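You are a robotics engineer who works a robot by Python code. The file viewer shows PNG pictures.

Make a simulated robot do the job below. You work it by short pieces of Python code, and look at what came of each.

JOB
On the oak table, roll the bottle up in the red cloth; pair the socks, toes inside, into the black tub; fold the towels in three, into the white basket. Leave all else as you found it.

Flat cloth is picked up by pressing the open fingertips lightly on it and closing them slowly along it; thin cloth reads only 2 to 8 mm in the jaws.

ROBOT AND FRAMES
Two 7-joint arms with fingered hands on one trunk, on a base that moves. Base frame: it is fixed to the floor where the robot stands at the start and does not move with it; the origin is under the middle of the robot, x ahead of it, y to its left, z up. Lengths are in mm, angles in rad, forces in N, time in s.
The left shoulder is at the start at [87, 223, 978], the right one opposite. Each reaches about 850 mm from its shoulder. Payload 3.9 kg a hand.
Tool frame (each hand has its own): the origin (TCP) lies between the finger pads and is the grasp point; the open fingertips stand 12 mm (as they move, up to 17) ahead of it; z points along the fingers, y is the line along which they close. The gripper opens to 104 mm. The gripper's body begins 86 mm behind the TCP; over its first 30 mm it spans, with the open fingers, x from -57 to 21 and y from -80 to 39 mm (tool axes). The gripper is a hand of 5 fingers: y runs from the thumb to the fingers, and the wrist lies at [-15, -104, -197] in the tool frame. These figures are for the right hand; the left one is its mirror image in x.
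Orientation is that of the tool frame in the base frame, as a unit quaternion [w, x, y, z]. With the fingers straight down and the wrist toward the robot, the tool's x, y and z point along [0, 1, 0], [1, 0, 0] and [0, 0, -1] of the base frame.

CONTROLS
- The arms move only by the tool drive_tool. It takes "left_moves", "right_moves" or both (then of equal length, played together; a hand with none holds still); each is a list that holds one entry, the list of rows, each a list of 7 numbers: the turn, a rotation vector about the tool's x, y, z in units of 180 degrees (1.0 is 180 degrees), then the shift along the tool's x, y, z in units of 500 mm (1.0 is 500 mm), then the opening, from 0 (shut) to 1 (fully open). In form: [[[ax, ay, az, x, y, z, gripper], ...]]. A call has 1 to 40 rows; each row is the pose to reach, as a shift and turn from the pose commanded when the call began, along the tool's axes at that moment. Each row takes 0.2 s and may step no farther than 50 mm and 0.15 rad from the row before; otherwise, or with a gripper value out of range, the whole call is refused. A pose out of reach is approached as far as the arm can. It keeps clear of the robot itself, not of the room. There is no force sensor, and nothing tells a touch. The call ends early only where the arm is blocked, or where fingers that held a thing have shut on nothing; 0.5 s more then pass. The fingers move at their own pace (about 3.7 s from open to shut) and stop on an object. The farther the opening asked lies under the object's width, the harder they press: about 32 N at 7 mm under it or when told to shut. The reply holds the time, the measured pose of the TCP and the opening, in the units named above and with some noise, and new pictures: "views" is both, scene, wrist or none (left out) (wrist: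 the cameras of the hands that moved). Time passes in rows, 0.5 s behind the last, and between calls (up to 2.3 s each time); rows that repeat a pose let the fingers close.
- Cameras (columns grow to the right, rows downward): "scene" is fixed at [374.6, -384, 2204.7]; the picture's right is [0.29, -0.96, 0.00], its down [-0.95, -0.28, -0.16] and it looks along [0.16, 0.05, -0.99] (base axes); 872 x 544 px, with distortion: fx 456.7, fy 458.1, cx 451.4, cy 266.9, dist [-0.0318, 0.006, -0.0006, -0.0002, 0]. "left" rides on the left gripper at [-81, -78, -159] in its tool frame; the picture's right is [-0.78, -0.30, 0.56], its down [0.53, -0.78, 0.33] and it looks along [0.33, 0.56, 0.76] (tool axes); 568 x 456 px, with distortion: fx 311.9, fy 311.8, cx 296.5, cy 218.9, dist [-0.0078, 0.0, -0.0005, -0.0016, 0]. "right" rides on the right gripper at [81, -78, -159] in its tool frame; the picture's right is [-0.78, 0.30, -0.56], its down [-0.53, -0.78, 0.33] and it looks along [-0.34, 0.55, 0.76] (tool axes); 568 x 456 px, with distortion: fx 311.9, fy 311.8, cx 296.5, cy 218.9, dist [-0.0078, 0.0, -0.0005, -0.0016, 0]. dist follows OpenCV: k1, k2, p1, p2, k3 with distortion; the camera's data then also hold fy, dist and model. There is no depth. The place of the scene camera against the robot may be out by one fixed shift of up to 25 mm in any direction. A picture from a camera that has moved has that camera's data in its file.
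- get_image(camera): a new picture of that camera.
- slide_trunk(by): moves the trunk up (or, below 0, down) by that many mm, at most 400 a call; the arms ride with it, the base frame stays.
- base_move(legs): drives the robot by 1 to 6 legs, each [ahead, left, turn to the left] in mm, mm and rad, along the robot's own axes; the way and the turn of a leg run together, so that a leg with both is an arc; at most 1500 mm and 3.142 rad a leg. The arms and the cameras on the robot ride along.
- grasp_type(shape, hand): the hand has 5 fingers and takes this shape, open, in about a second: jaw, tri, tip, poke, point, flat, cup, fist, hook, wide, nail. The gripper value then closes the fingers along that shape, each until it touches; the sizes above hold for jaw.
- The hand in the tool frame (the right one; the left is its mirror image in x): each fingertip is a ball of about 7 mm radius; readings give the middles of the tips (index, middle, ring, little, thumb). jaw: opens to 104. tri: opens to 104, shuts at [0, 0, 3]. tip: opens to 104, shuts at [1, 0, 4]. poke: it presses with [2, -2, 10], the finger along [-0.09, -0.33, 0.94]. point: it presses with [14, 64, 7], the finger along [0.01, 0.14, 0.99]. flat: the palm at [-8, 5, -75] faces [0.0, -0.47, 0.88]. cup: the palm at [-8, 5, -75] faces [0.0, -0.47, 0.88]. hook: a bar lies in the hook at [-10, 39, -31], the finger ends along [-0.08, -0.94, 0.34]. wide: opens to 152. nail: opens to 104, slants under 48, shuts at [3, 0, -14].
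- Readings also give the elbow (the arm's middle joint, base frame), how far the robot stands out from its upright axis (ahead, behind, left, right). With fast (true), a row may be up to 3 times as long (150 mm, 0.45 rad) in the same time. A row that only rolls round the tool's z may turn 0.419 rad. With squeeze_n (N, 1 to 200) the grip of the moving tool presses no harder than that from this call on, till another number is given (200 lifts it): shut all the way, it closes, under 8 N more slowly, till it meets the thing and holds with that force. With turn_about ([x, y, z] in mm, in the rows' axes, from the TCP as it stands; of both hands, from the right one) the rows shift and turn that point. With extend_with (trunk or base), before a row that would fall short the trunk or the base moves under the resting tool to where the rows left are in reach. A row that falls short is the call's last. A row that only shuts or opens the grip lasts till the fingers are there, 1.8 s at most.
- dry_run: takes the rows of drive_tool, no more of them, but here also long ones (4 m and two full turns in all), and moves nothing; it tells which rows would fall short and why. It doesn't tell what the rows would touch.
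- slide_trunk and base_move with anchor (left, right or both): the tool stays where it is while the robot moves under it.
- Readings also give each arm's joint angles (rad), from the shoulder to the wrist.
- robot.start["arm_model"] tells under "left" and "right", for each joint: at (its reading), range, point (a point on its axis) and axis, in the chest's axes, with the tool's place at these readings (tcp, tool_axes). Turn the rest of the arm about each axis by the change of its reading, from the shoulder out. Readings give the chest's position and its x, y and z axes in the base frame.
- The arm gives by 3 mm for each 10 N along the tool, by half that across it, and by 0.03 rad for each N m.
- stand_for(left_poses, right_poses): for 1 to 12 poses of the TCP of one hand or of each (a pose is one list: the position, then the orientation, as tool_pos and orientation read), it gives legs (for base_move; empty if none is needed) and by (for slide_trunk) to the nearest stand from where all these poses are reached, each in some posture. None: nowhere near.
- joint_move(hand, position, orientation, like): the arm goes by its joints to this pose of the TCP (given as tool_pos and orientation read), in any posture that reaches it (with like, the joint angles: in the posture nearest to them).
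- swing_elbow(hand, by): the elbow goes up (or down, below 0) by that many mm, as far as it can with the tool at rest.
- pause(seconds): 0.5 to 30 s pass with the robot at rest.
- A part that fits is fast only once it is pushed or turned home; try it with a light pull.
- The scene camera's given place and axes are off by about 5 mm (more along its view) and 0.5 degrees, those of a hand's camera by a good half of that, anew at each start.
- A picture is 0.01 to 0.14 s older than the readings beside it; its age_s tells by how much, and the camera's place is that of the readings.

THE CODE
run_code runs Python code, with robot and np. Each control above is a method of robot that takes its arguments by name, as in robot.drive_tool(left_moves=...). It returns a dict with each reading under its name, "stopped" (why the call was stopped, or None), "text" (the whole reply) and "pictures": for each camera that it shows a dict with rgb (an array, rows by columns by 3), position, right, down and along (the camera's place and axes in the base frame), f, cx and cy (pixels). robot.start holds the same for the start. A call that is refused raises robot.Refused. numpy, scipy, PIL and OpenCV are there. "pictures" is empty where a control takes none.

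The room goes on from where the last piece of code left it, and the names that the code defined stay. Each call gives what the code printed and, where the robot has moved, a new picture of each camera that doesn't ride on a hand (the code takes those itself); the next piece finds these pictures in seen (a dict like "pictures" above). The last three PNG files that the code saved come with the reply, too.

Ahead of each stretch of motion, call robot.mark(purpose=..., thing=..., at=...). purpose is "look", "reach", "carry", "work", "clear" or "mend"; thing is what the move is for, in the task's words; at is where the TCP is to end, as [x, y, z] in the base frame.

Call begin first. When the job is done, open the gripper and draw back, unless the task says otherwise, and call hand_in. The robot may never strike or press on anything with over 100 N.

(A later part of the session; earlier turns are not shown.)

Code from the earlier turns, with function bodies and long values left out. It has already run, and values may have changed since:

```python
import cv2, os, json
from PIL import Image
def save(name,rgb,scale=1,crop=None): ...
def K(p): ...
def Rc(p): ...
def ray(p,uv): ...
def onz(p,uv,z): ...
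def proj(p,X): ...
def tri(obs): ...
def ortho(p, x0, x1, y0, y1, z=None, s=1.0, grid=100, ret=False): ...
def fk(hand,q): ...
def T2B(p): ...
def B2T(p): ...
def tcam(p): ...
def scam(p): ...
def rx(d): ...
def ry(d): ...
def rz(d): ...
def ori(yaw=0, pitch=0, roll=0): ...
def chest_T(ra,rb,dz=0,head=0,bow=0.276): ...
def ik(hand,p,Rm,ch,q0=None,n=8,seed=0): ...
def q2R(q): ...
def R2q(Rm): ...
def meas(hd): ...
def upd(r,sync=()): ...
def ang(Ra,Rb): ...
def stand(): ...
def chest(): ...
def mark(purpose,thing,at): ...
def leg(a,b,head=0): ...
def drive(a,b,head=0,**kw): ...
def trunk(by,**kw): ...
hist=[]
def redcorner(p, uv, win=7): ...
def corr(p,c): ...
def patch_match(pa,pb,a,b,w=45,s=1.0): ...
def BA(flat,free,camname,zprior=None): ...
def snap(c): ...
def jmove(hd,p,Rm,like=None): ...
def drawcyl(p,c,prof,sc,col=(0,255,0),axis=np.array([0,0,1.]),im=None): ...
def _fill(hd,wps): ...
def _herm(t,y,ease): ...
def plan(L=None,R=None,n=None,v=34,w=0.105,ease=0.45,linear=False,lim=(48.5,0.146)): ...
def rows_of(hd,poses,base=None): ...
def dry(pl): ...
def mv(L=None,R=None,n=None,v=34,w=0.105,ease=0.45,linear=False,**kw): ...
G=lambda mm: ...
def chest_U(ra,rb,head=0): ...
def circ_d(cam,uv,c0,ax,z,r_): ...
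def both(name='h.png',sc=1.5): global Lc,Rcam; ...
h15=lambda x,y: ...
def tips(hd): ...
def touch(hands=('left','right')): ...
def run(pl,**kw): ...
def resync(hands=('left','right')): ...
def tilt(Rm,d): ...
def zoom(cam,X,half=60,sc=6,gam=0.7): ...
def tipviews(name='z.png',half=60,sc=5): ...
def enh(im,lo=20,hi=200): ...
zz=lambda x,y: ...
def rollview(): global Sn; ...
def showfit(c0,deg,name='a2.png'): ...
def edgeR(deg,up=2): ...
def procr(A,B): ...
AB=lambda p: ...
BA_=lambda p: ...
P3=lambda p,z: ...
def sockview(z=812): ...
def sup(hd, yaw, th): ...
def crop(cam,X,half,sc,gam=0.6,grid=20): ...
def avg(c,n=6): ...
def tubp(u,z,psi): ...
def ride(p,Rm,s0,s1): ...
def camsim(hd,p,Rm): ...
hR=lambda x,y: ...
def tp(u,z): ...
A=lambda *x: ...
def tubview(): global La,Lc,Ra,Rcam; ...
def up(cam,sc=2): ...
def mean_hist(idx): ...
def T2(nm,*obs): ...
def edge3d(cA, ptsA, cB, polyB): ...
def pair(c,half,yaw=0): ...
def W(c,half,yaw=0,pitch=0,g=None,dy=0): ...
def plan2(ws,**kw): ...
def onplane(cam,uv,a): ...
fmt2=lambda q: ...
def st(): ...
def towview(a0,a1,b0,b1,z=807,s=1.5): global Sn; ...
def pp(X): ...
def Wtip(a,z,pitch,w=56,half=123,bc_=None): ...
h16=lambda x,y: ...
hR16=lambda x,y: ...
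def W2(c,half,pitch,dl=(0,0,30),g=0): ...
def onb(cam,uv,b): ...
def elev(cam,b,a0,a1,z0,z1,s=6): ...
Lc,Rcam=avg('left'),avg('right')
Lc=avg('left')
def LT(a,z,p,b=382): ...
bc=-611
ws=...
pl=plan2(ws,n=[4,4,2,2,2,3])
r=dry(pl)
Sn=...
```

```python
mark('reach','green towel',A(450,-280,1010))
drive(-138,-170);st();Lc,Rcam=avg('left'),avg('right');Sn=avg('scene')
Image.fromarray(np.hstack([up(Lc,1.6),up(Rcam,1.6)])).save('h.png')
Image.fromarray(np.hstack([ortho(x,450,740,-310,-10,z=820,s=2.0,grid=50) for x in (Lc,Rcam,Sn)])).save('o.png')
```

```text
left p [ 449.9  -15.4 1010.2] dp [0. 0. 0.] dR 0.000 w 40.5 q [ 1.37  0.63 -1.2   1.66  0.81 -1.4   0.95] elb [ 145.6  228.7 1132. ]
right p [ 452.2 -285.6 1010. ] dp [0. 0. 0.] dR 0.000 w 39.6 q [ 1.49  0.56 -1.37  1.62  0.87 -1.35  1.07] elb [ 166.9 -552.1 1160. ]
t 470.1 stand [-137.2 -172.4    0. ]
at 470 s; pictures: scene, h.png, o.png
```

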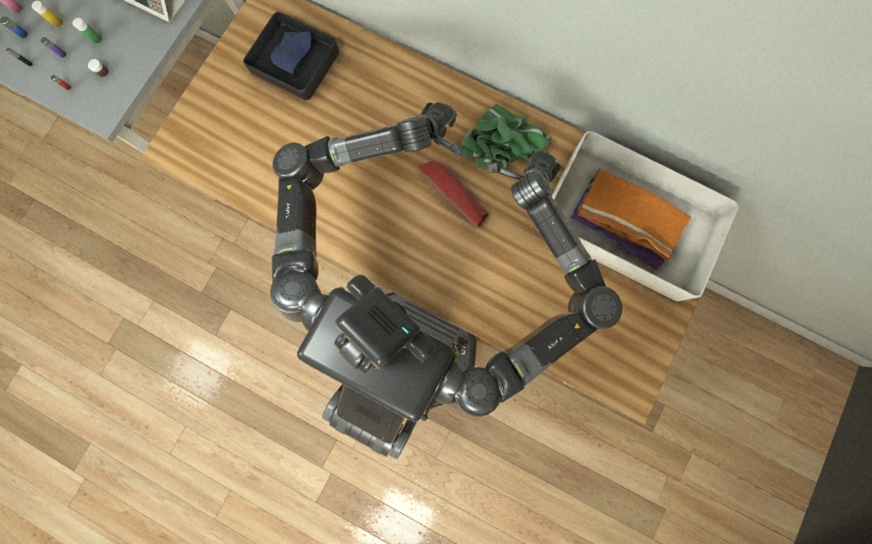

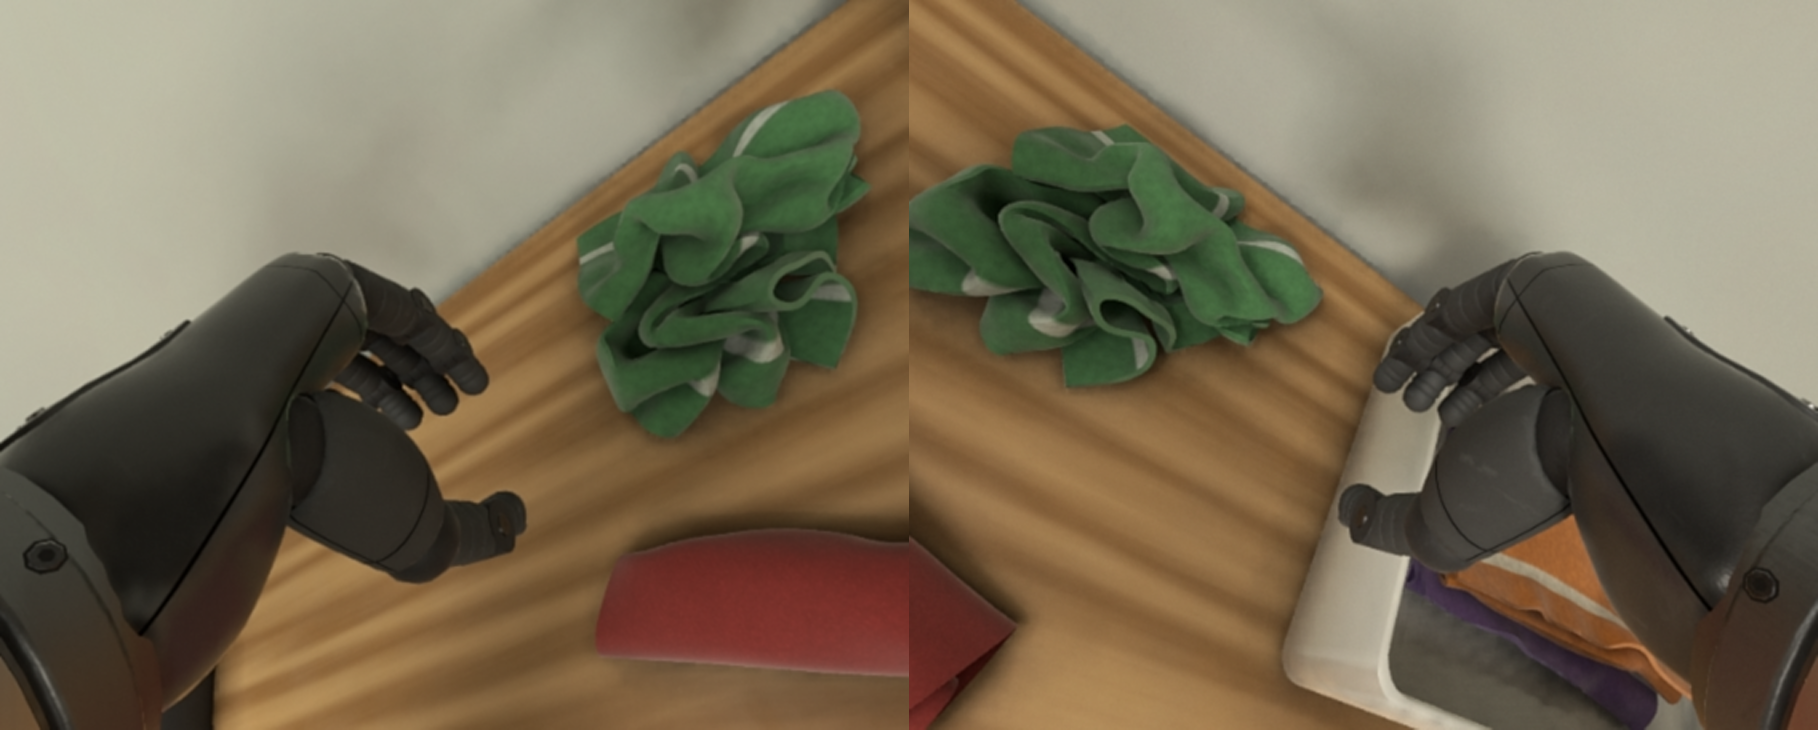

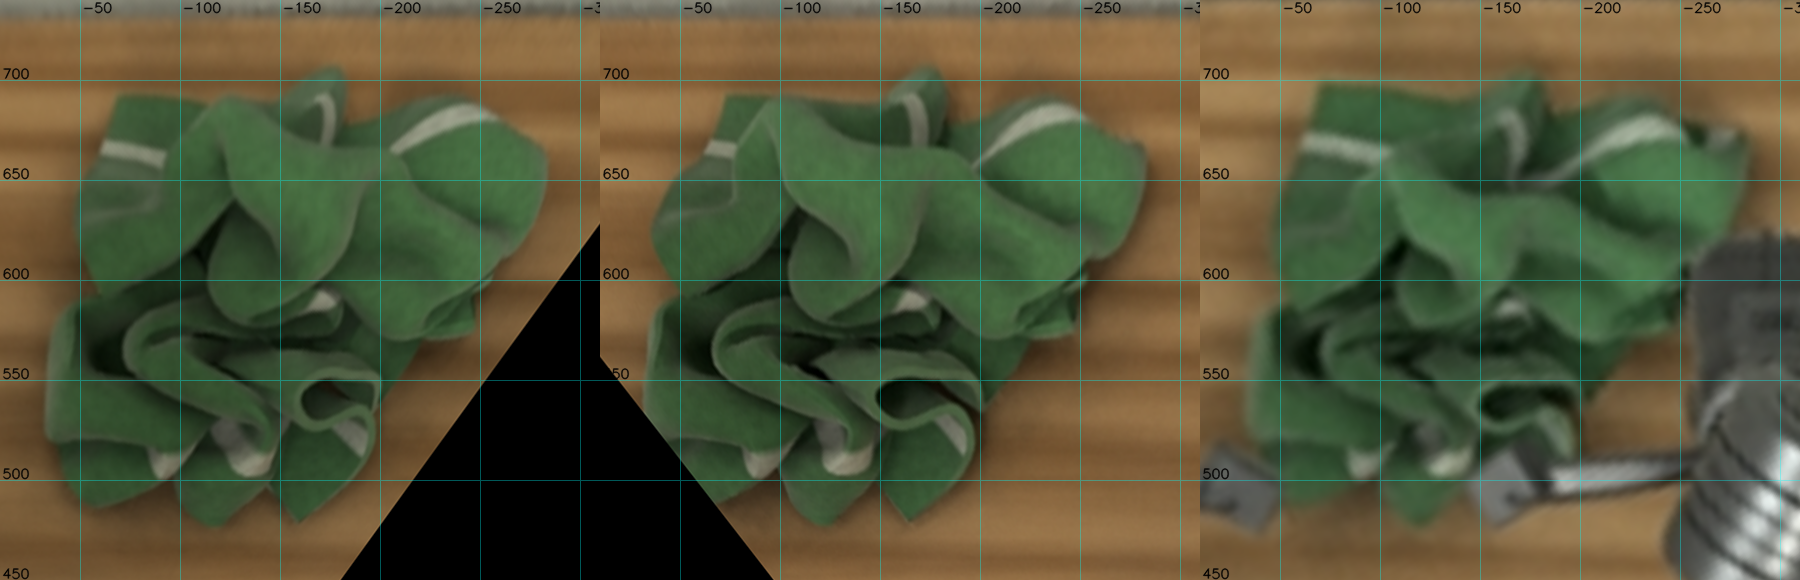

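```python
a1,f1=crop(Lc,A(580,-150,820),115,4,gam=0.6,grid=20);a2,f2=crop(Rcam,A(580,-150,820),135,3.4074,gam=0.6,grid=20)
Image.fromarray(np.hstack([a1,cv2.resize(a2,(920,920))])).save('c.png')
# earlier views that show the green towel well
cands=[]
for t,nm,c in hist:
    if nm=='scene': continue
    X=A(590,-150,820);d=X-c['position'];z=d@c['along']
    if z<50: continue
    u,v=proj(c,X)[0]
    if not(30<u<538 and 30<v<426): continue
    r=int(110*312/z);u=int(u);v=int(v);p=c['rgb'][max(0,v-r):v+r,max(0,u-r):u+r].astype(int)
    gfrac=np.mean((p[...,1]>p[...,0]+12)&(p[...,1]>p[...,2]+8))
    if gfrac>0.3: cands.append((t,nm,c,np.linalg.norm(d),gfrac))
for t,nm,c,d,g in cands: print(t,nm,np.round(c['position']),round(d),round(g,2))
```

```text
6.0 left [  57. -274. 1402.] 799 0.54
26.5 right [  96.   80. 1052.] 593 0.44
26.5 left [ 202.   72. 1400.] 732 0.69
28.3 right [ 94.  79. 951.] 562 0.39
29.1 right [ 94.  79. 948.] 561 0.38
32.1 right [ 94.  79. 948.] 561 0.39
63.9 right [  97.   24. 1065.] 577 0.4
64.8 right [  97.   24. 1064.] 577 0.34
82.7 right [ 53. -56. 988.] 571 0.36
86.2 right [162. -93. 979.] 460 0.31
88.4 right [ 75. -64. 975.] 545 0.35
231.1 right [ 354.  195. 1458.] 763 0.65
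271.1 right [ 149.  216. 1036.] 613 0.46
271.1 right [ 149.  216. 1036.] 613 0.46
273.4 right [142. 217. 969.] 597 0.34
278.4 right [142. 217. 970.] 598 0.34
283.2 right [ 348.  215. 1282.] 636 0.56
290.2 left [ 367. -591. 1281.] 676 0.51
361.9 left [ 127. -589. 1595.] 1004 0.43
380.6 right [ 150.  205. 1136.] 648 0.43
384.7 right [ 153.  206. 1142.] 650 0.55
402.5 right [ 77. 216. 967.] 647 0.35
407.6 right [ 77. 217. 967.] 648 0.34
415.9 right [ 70. 215. 973.] 654 0.34
434.7 right [ 162.  221. 1018.] 600 0.37
437.7 right [  89.  221. 1039.] 661 0.51
441.1 right [ 73. 217. 992.] 657 0.38
447.6 right [ 70. 218. 971.] 654 0.36
452.0 right [ 348.  217. 1283.] 638 0.56
457.4 left [ 358. -540. 1281.] 647 0.5
470.1 left [ 360.  -96. 1163.] 417 0.58
470.1 right [ 360. -204. 1166.] 418 0.52
at 470 s; pictures: c.png
```

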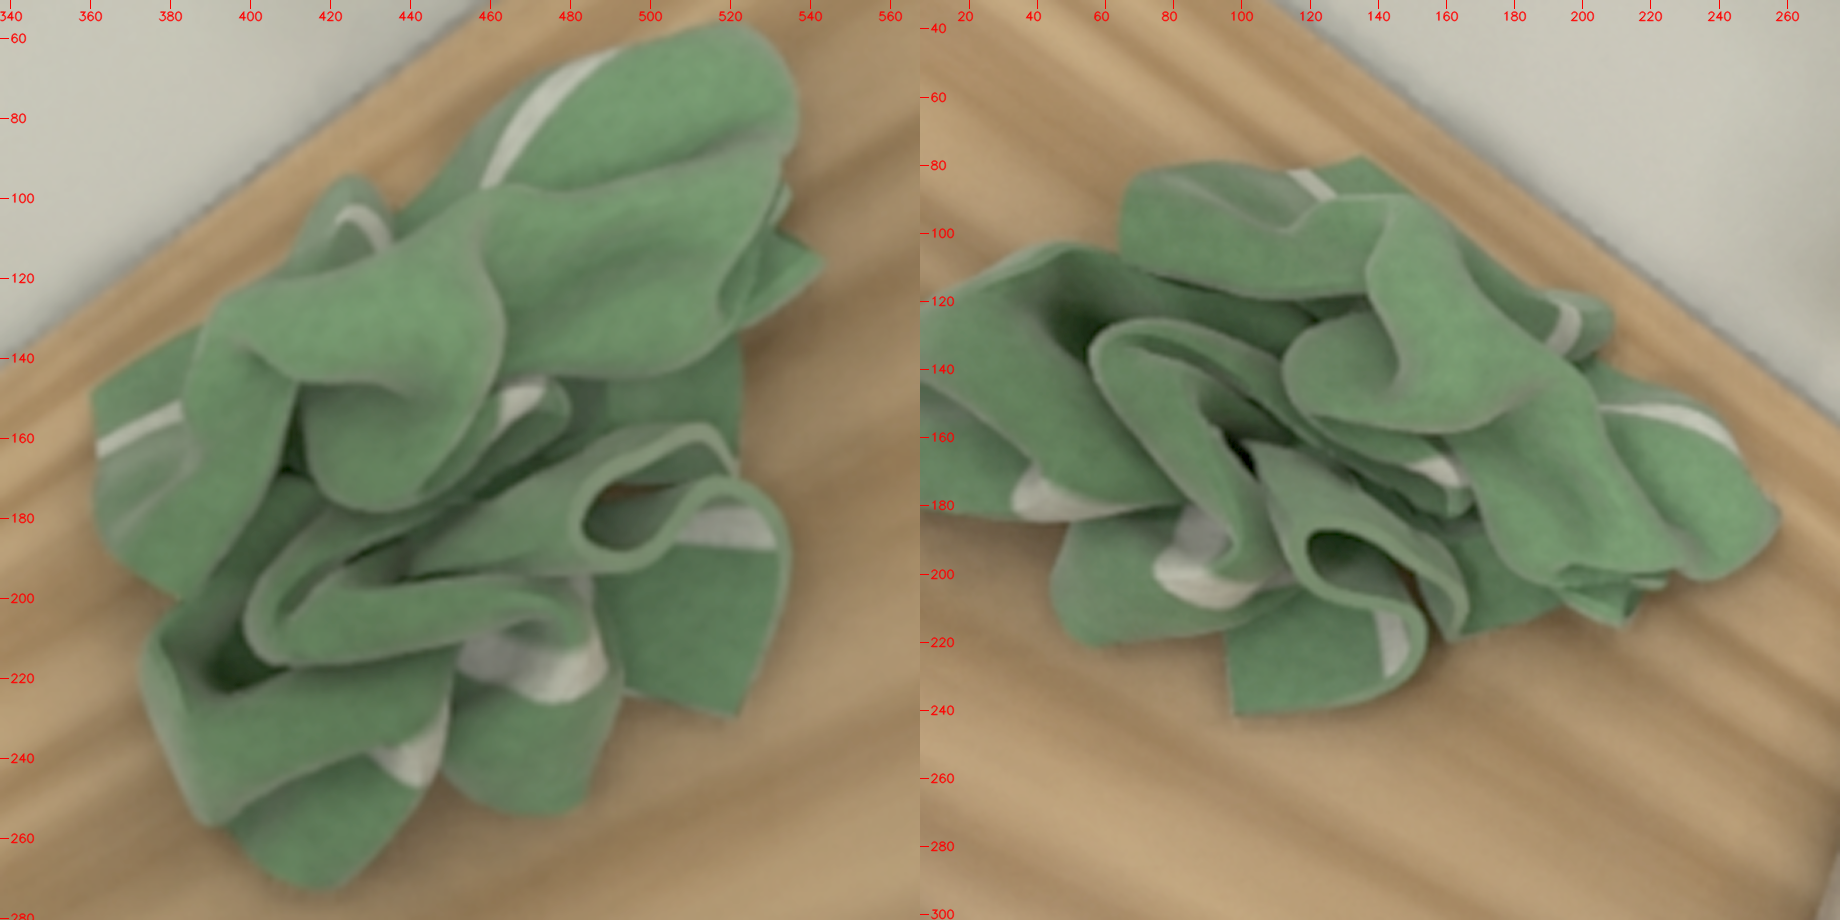

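```python
ims=[]
for key in [(283.2,'right'),(452.0,'right'),(434.7,'right'),(290.2,'left'),(457.4,'left'),(26.5,'right')]:
    c=[x for x in cands if (x[0],x[1])==key][0];cam=c[2];X=A(590,-150,820);z=(X-cam['position'])@cam['along'];h=int(150*312/z)
    im,_=crop(cam,X,h,600/(2*h),gam=0.6,grid=20);im=cv2.resize(im,(600,600));cv2.putText(im,str(key),(200,590),0,0.6,(0,0,255),2);ims.append(im)
Image.fromarray(np.vstack([np.hstack(ims[:3]),np.hstack(ims[3:])])).save('c.png')
im,_=crop(Sn,A(590,-150,820),50,12,gam=0.7,grid=10);Image.fromarray(im).save('d.png')
```

```text
at 470 s; pictures: c.png, d.png
```

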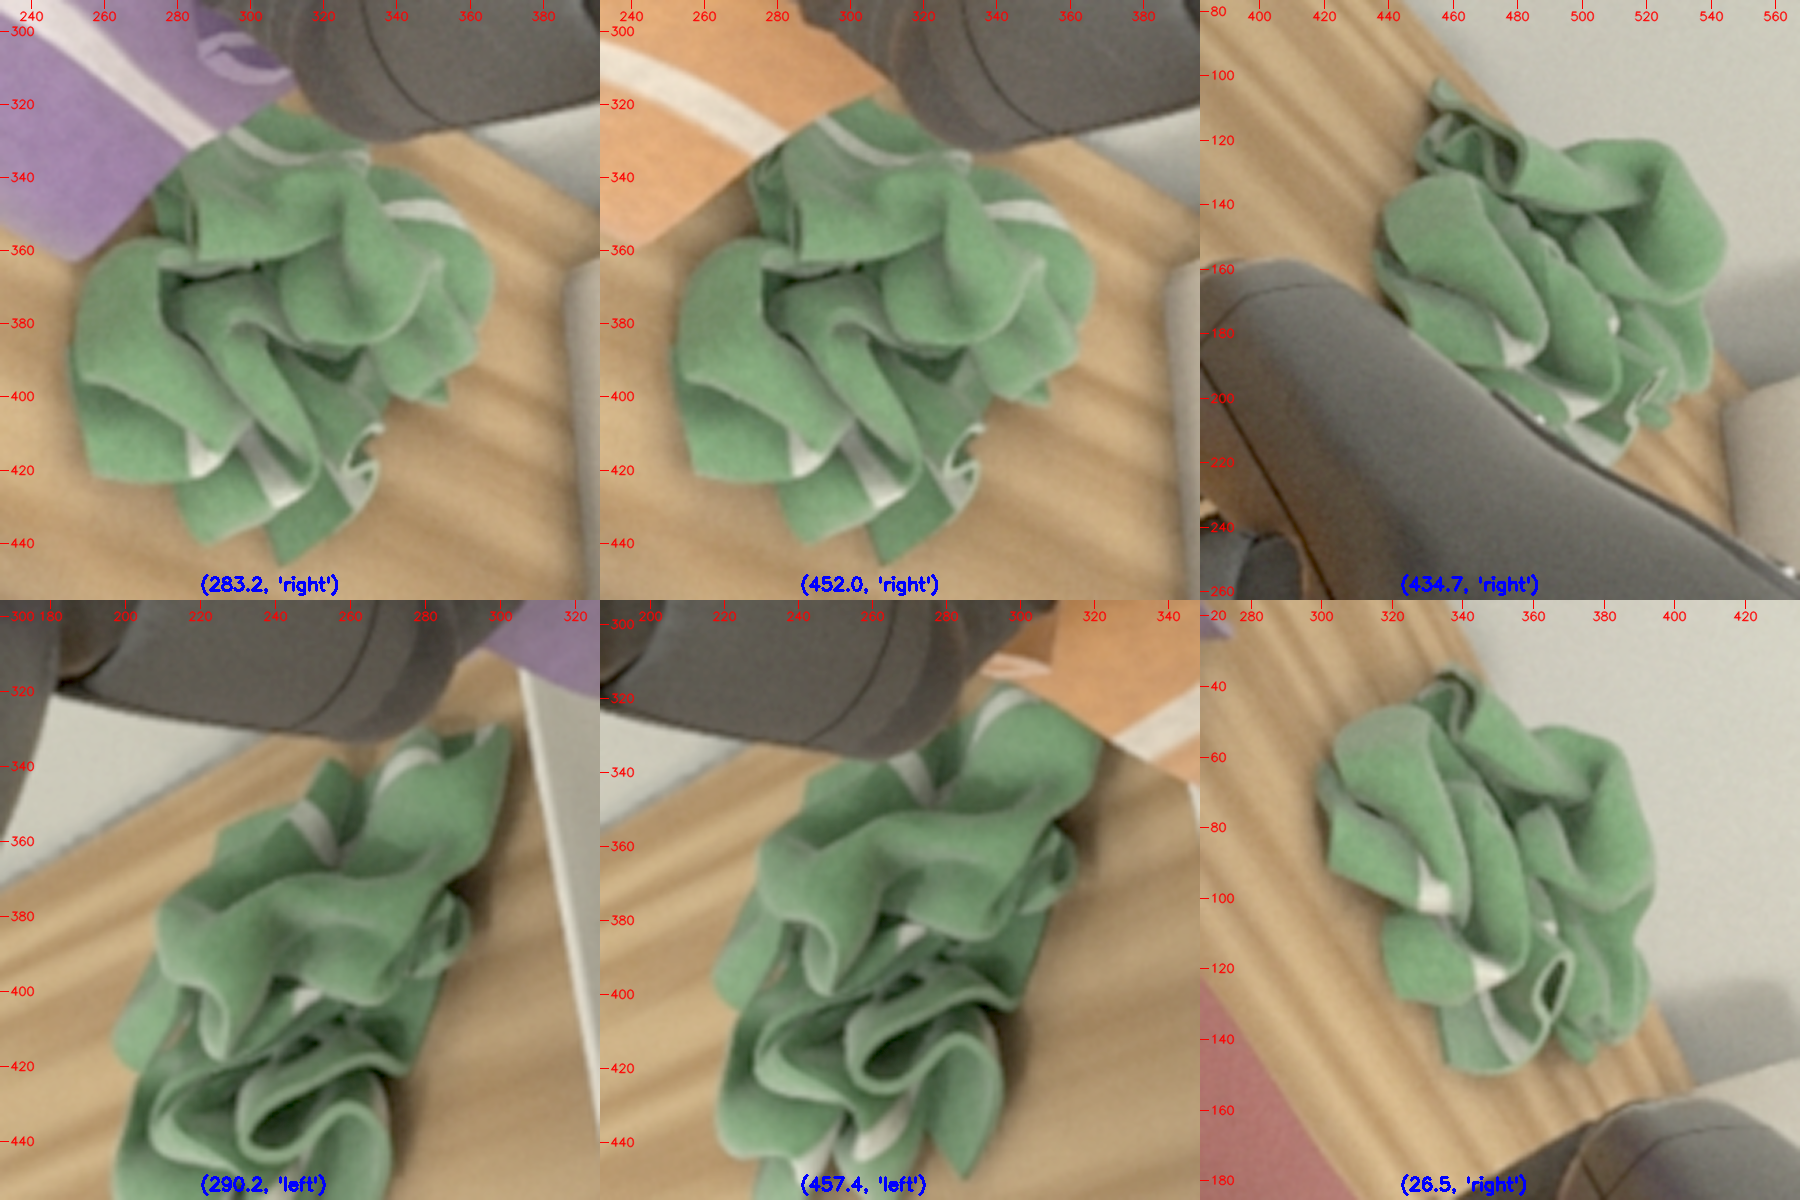

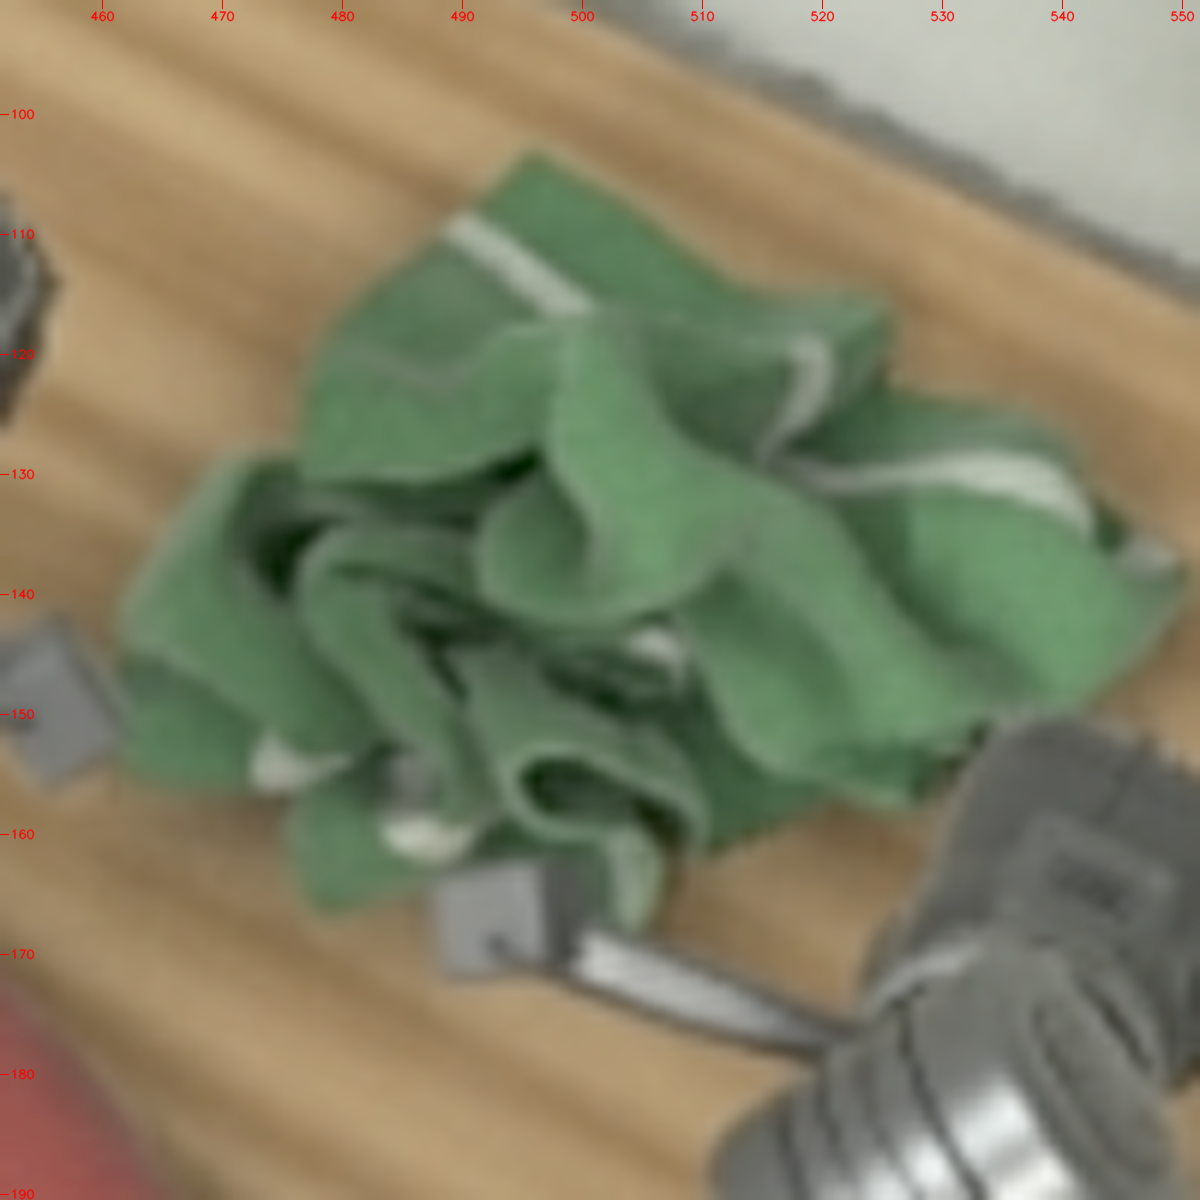

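```python
C452=[x for x in cands if (x[0],x[1])==(452.0,'right')][0][2];C457=[x for x in cands if (x[0],x[1])==(457.4,'left')][0][2];C26=[x for x in cands if (x[0],x[1])==(26.5,'right')][0][2]
X=A(510,-160,820)
ims=[]
for cam,h in ((Lc,45),(Rcam,55),(C452,28),(C457,32)):
    im,_=crop(cam,X,h,720/(2*h),gam=0.6,grid=10);ims.append(cv2.resize(im,(720,720)))
Image.fromarray(np.vstack([np.hstack(ims[:2]),np.hstack(ims[2:])])).save('c.png')
T2('corner',(Lc,(522,229.5)),(Rcam,(98.5,241.5)))
T2('corner4',(Lc,(522,229.5)),(Rcam,(98.5,241.5)),(C452,(310,446)),(C457,(285,449.5)))
T2('stripe near border @edge',(Lc,(532,188)),(Rcam,(144,231)))
T2('stripe far border @edge',(Lc,(524,176)),(Rcam,(150,220)))
T2('loop left end',(Lc,(482,183)),(Rcam,(118,190)))
```

```text
corner [ 485.2 -162.7  802.7] [0.4, 0.4]
corner4 [ 484.6 -162.8  806. ] [1.1, 0.3, 1.7, 0.7]
stripe near border @edge [ 515.1 -193.   812.5] [0.8, 0.8]
stripe far border @edge [ 524.  -191.8  826.2] [0.5, 0.5]
loop left end [ 521.5 -153.   857.6] [1.7, 1.7]
at 470 s; pictures: c.png
```

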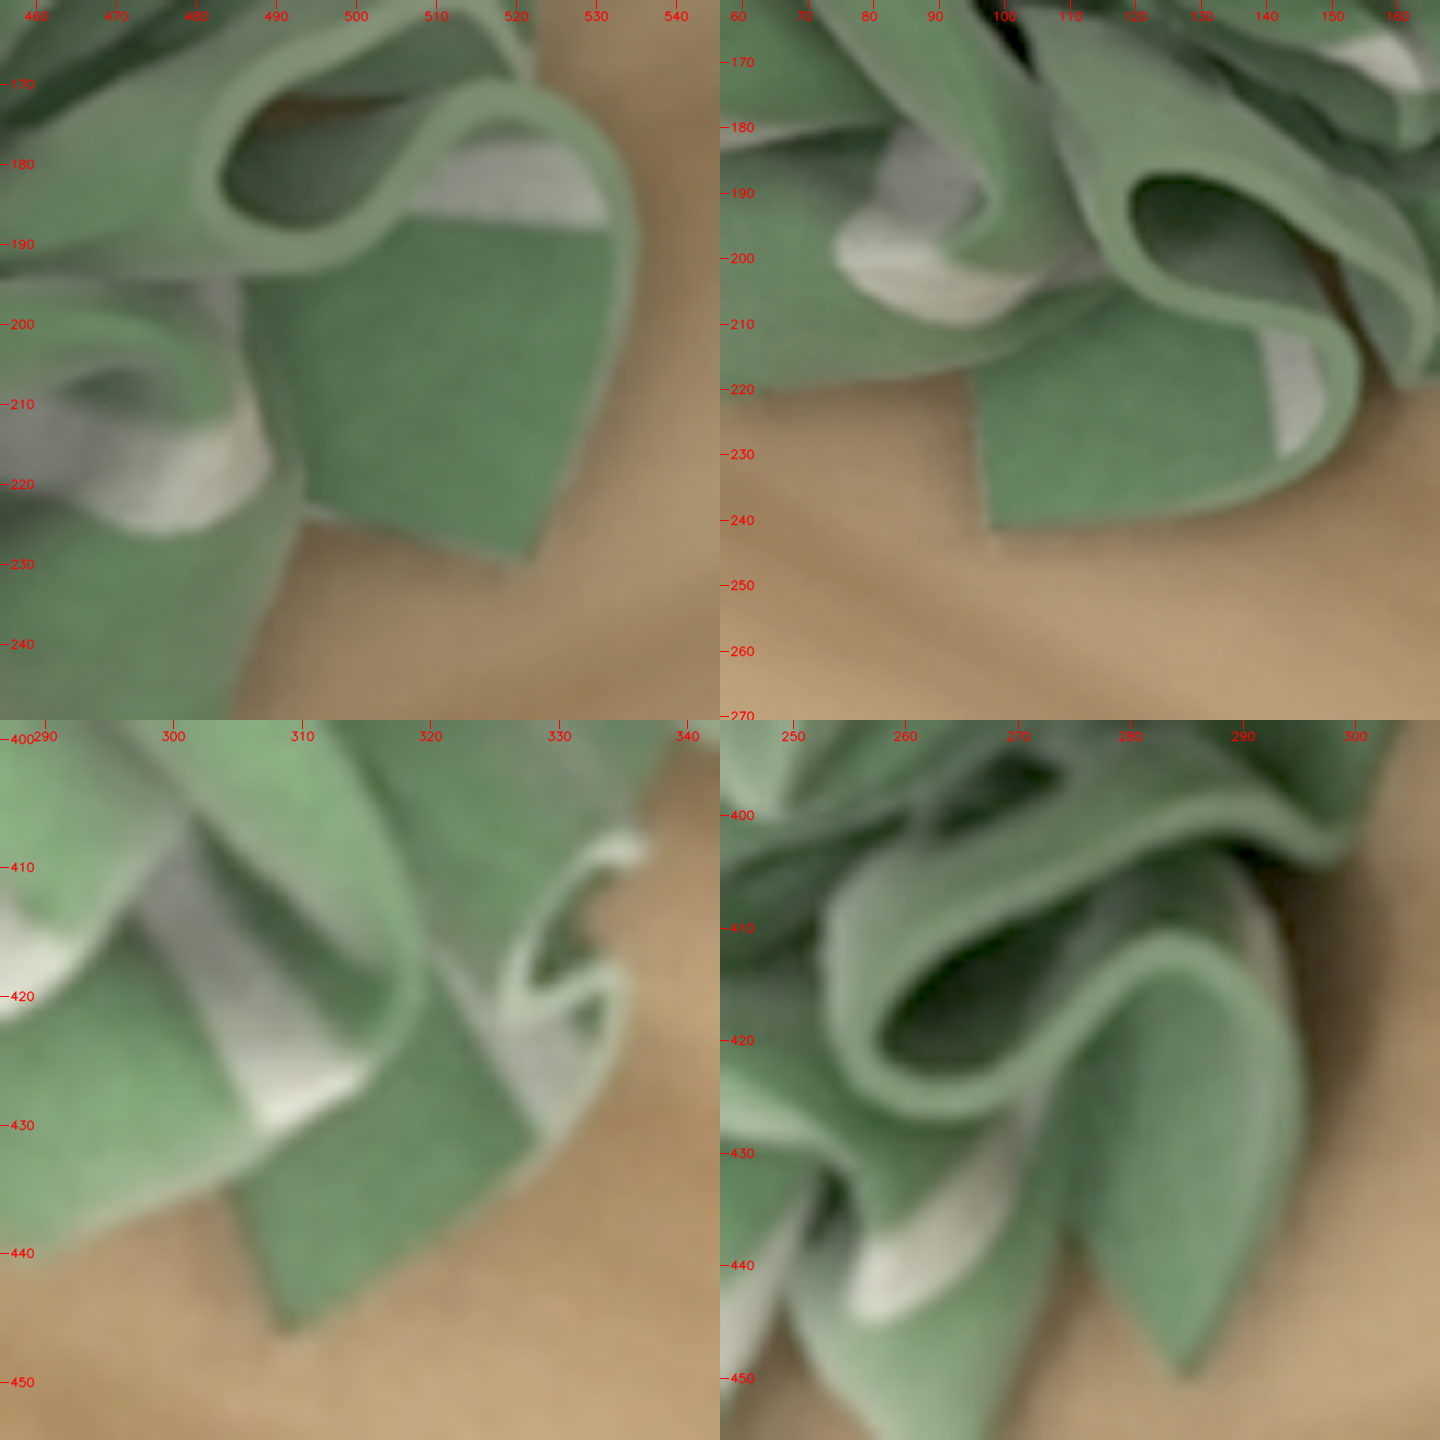

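```python
def HS(hd,head,elev=0,spin=0):
    # handshake pose: fingers along heading (deg, left +), elev>0 fingers up; index side up; spin about the fingers
    z=A(np.cos(np.radians(head))*np.cos(np.radians(elev)),np.sin(np.radians(head))*np.cos(np.radians(elev)),np.sin(np.radians(elev)))
    upv=A(0,0,1)-z*z[2];upv/=np.linalg.norm(upv);x=-upv if hd=='left' else upv
    return np.stack([x,np.cross(z,x),z],1)@rz(spin)
def chk(hd,p,Rm):
    rr=robot.dry_run(**{hd+'_moves':[rows_of(hd,[(A(*p),Rm,0.4)])]});return rr['text'].split('\n')[0][:200]
for p,Rm in [((535,-170,836),ori(0,10)),((520,-200,1330),ori(0,30)),((480,-200,1400),ori(0,30)),((480,-200,1400),ori(40,30)),((480,-200,1400),ori(-40,30))]: print('R',p,chk('right',p,Rm))
for head in (0,-30,-60,-90,-120):
    print('L',head,chk('left',(400,20,1030),HS('left',head)),'|',chk('left',(480,-150,1030),HS('left',head)))
for head in (0,30,60,90,120):
    print('R',head,chk('right',(480,-200,1100),HS('right',head)))
for p in [(480,-100,1400),(480,-100,1470),(430,-100,1470)]: print('L',p,chk('left',p,ori(0,30)))
```

```text
R (535, -170, 836) every row is in reach
R (520, -200, 1330) every row is in reach
R (480, -200, 1400) every row is in reach
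R (480, -200, 1400) every row is in reach
R (480, -200, 1400) right hand would fall short: row 1 (row 1: the arm is stretched; short by 8.0 mm and 0.017 rad; the last pose is in reach with the trunk moved by 50.0 mm; with extend_with the robot looks for a place 
L 0 every row is in reach | every row is in reach
L -30 every row is in reach | every row is in reach
L -60 every row is in reach | every row is in reach
L -90 every row is in reach | every row is in reach
L -120 every row is in reach | every row is in reach
R 0 every row is in reach
R 30 every row is in reach
R 60 every row is in reach
R 90 every row is in reach
R 120 every row is in reach
L (480, -100, 1400) every row is in reach
L (480, -100, 1470) every row is in reach
L (430, -100, 1470) every row is in reach
at 470 s; pictures: scene
```

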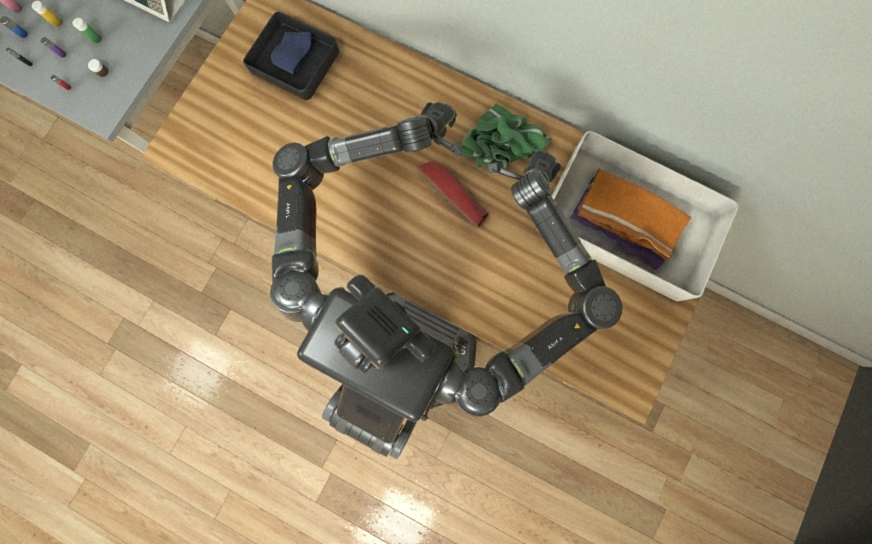

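```python
pl=plan(L=[(A(410,70,1025),HS('left',-62),G(60))],R=[(A(522,-178,900),ori(0,10),G(46))],v=34,w=0.125)
r=dry(pl)
if 'every row' in r['text']:
    mark('reach','green towel',pl['right'][-1][0]);run(pl);st()
    R0=Rcam;L0=Lc;Lc,Rcam=avg('left'),avg('right')
    Image.fromarray(np.hstack([up(Lc,1.6),up(Rcam,1.6)])).save('h.png')
```

```text
15 rows; dry: every row is in reach
left fingertips at the last pose, as now bent (base frame): [[934.0, -98.0, 1032.0], [934.0, -98.0, 1015.0], [933.0, -94.0, 998.0], [932.0, -82.0, 983.0], [880.0, -113.0, 1026.0]]
right fingertips at the last pose, as now bent (base frame): [[998.0, -366.0, 901.0], [995.0, -382.0, 901.0], [992.0, -399.0, 905.0], [989.0, -414.0, 917.0], [944.0, -361.0, 892.0]]
left p [ 409.3   69.3 1025.4] dp [-0.7 -0.7  0.4] dR 0.005 w 59.7 q [ 0.28  0.94 -0.4   1.84  0.77 -0.09  1.76] elb [-56.  309.4 998. ]
right p [ 521.6 -177.9  900.3] dp [-0.4  0.1  0.3] dR 0.003 w 44.2 q [ 1.34  0.17 -1.48  1.13  0.57 -1.08  1.18] elb [ 194.7 -430.7 1105. ]
t 474.3 stand [-137.2 -172.3    0. ]
at 474 s; pictures: scene, h.png
```

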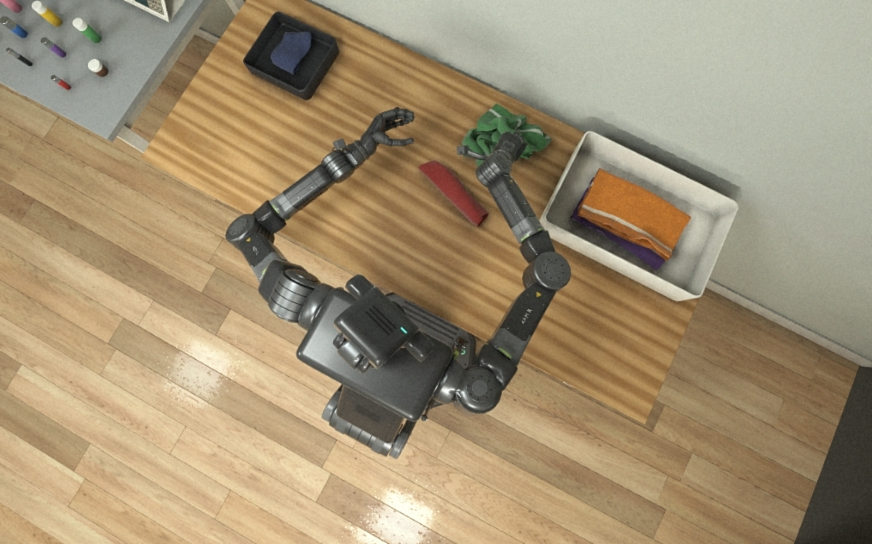

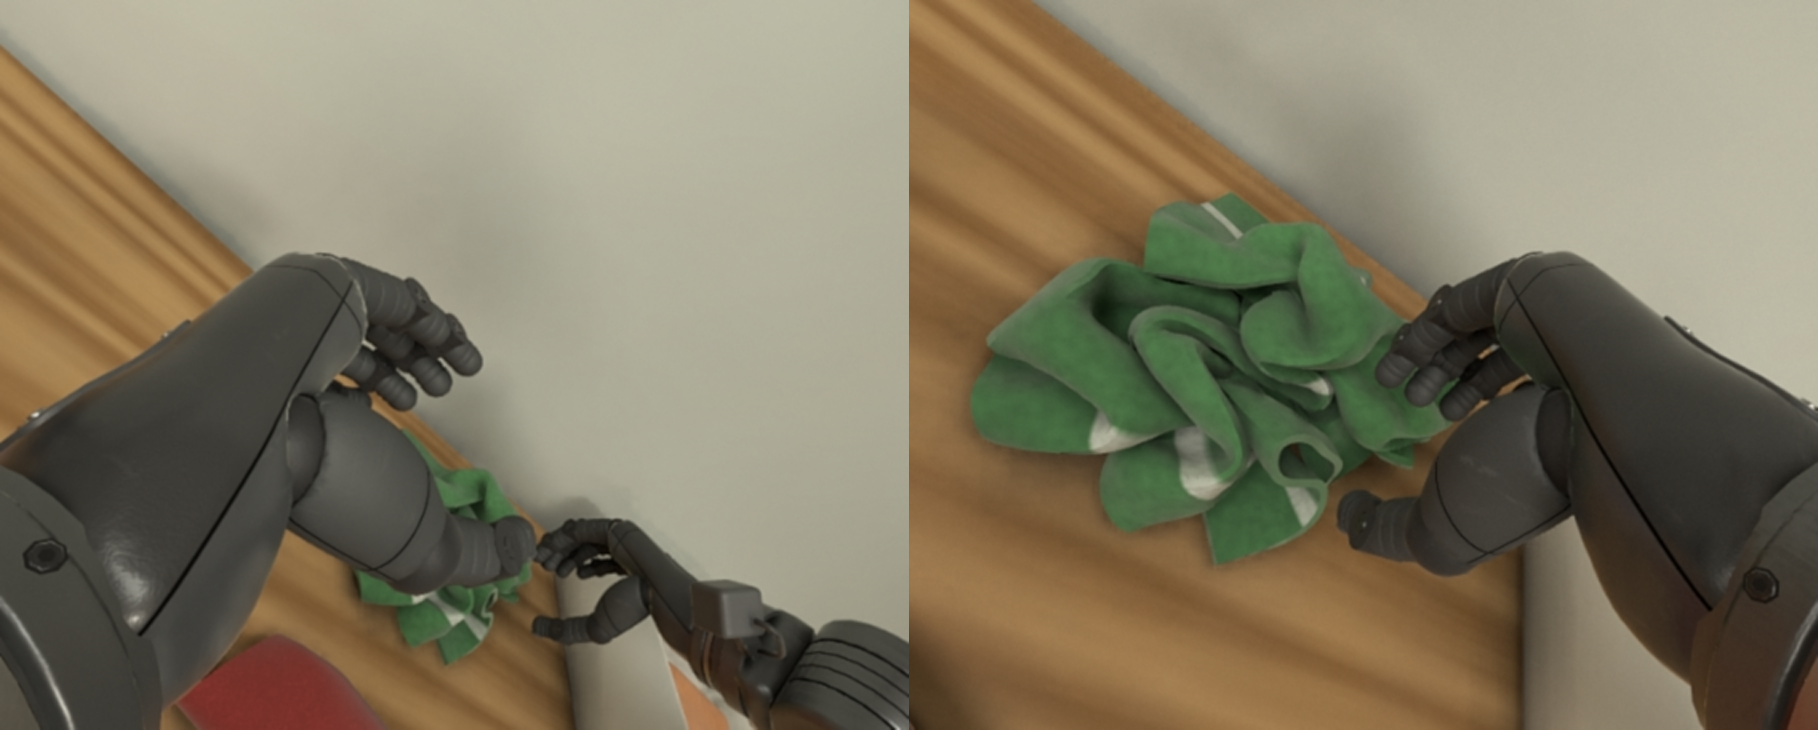

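```python
T2('loop left',(L0,(482,183)),(R0,(118,190)),(Rcam,hR16(1276,462)))
T2('loop far right',(L0,(513,157)),(Rcam,hR16(1340,466)))
p=A(533,-170,835)
mark('reach','green towel',p)
mv(R=[(A(529,-171,862),ori(0,10),G(46)),(p,ori(0,10),G(46))],v=[20,12]);st()
Rcam=snap('right');im0=up(Rcam,1.5)
mv(R=[(None,None,G(8)),(None,None,0)],n=[1,1]);st()
Rcam=snap('right');Image.fromarray(np.hstack([im0,up(Rcam,1.5)])).save('h.png')
```

```text
loop left [ 517.4 -153.5  861.5] [3.8, 0.4, 3.8]
loop far right [ 540.2 -193.1  840. ] [0.3, 0.3]
left p [ 409.3   69.5 1025.5] dp [-0.7 -0.5  0.5] dR 0.002 w 59.7 q [ 0.28  0.94 -0.4   1.84  0.77 -0.09  1.76] elb [-56.  309.4 998. ]
right p [ 533.3 -170.8  834.9] dp [ 0.3 -0.8 -0.1] dR 0.004 w 44.2 q [ 1.24  0.07 -1.5   0.91  0.5  -0.93  1.18] elb [ 186.8 -399.7 1073. ]
t 475.6 stand [-137.2 -172.3    0. ]
left p [ 409.4   69.4 1025.5] dp [-0.6 -0.6  0.5] dR 0.002 w 59.7 q [ 0.28  0.94 -0.4   1.84  0.77 -0.09  1.76] elb [-56.  309.4 999. ]
right p [ 533.3 -170.9  835.2] dp [ 0.3 -0.9  0.2] dR 0.003 w 4.2 q [ 1.24  0.07 -1.5   0.91  0.5  -0.93  1.18] elb [ 186.8 -399.7 1073. ]
t 477.5 stand [-137.2 -172.3    0. ]
at 478 s; pictures: scene, h.png
```

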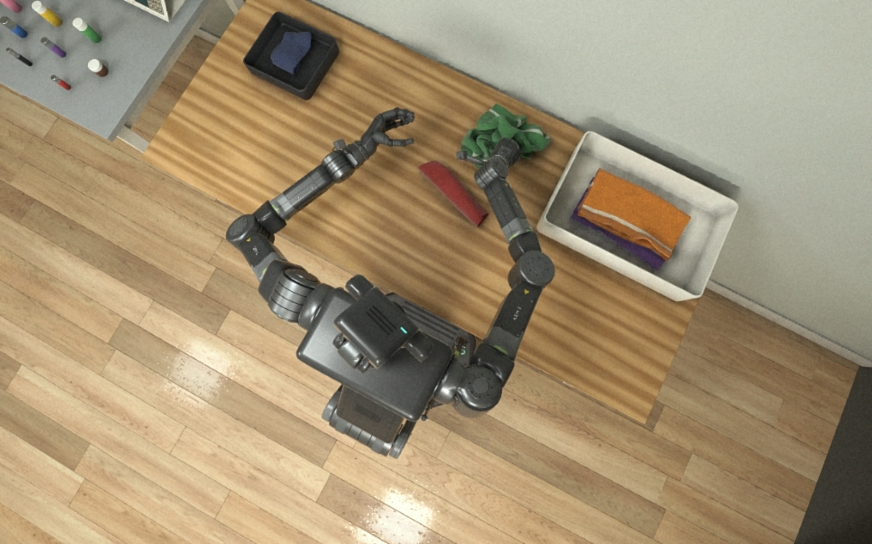

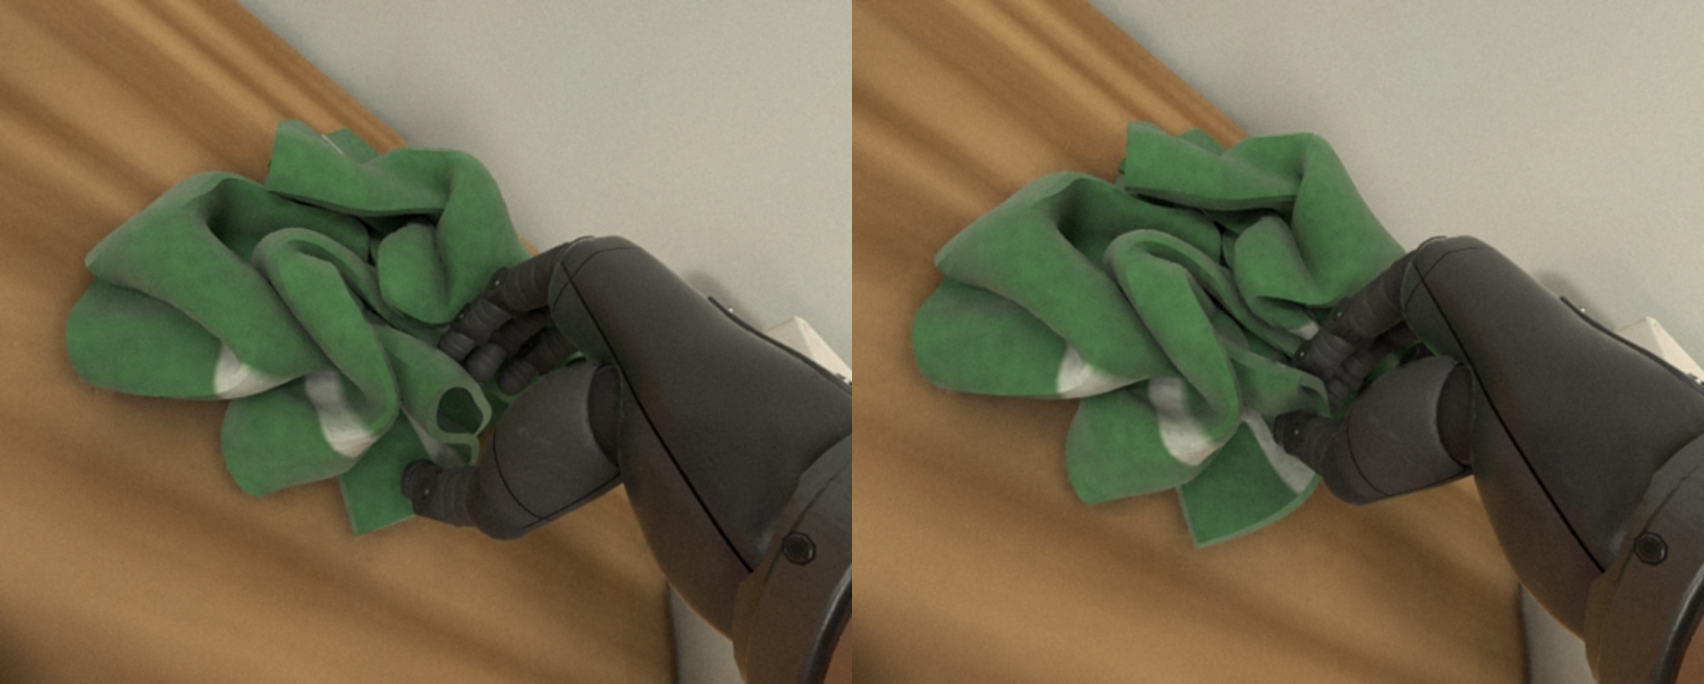

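```python
pl=plan(R=[(A(535,-172,930),ori(0,12),0),(A(530,-185,1150),ori(0,20),0),(A(520,-190,1340),ori(0,28),0)],v=[26,42,38])
r=dry(pl)
if 'every row' in r['text']:
    mark('carry','green towel',pl['right'][-1][0]);run(pl);st()
    Lc,Rcam=snap('left'),snap('right');Sn=snap('scene')
    Image.fromarray(np.hstack([up(Lc,1.6),up(Rcam,1.6)])).save('h.png')
```

```text
15 rows; dry: every row is in reach
right fingertips at the last pose, as now bent (base frame): [[975.0, -374.0, 1341.0], [972.0, -390.0, 1342.0], [963.0, -406.0, 1341.0], [957.0, -420.0, 1354.0], [959.0, -376.0, 1336.0]]
left p [ 409.4   69.3 1025.6] dp [-0.6 -0.7  0.6] dR 0.002 w 59.7 q [ 0.29  0.94 -0.4   1.84  0.77 -0.09  1.76] elb [-56.  309.4 998. ]
right p [ 519.2 -189.9 1340.4] dp [-0.8  0.1  0.4] dR 0.001 w 0.0 q [ 1.98  0.14 -1.22  1.05  0.81 -1.37  0.86] elb [ 181.7 -421.  1313. ]
t 481.5 stand [-137.2 -172.3    0. ]
at 482 s; pictures: scene, h.png
```

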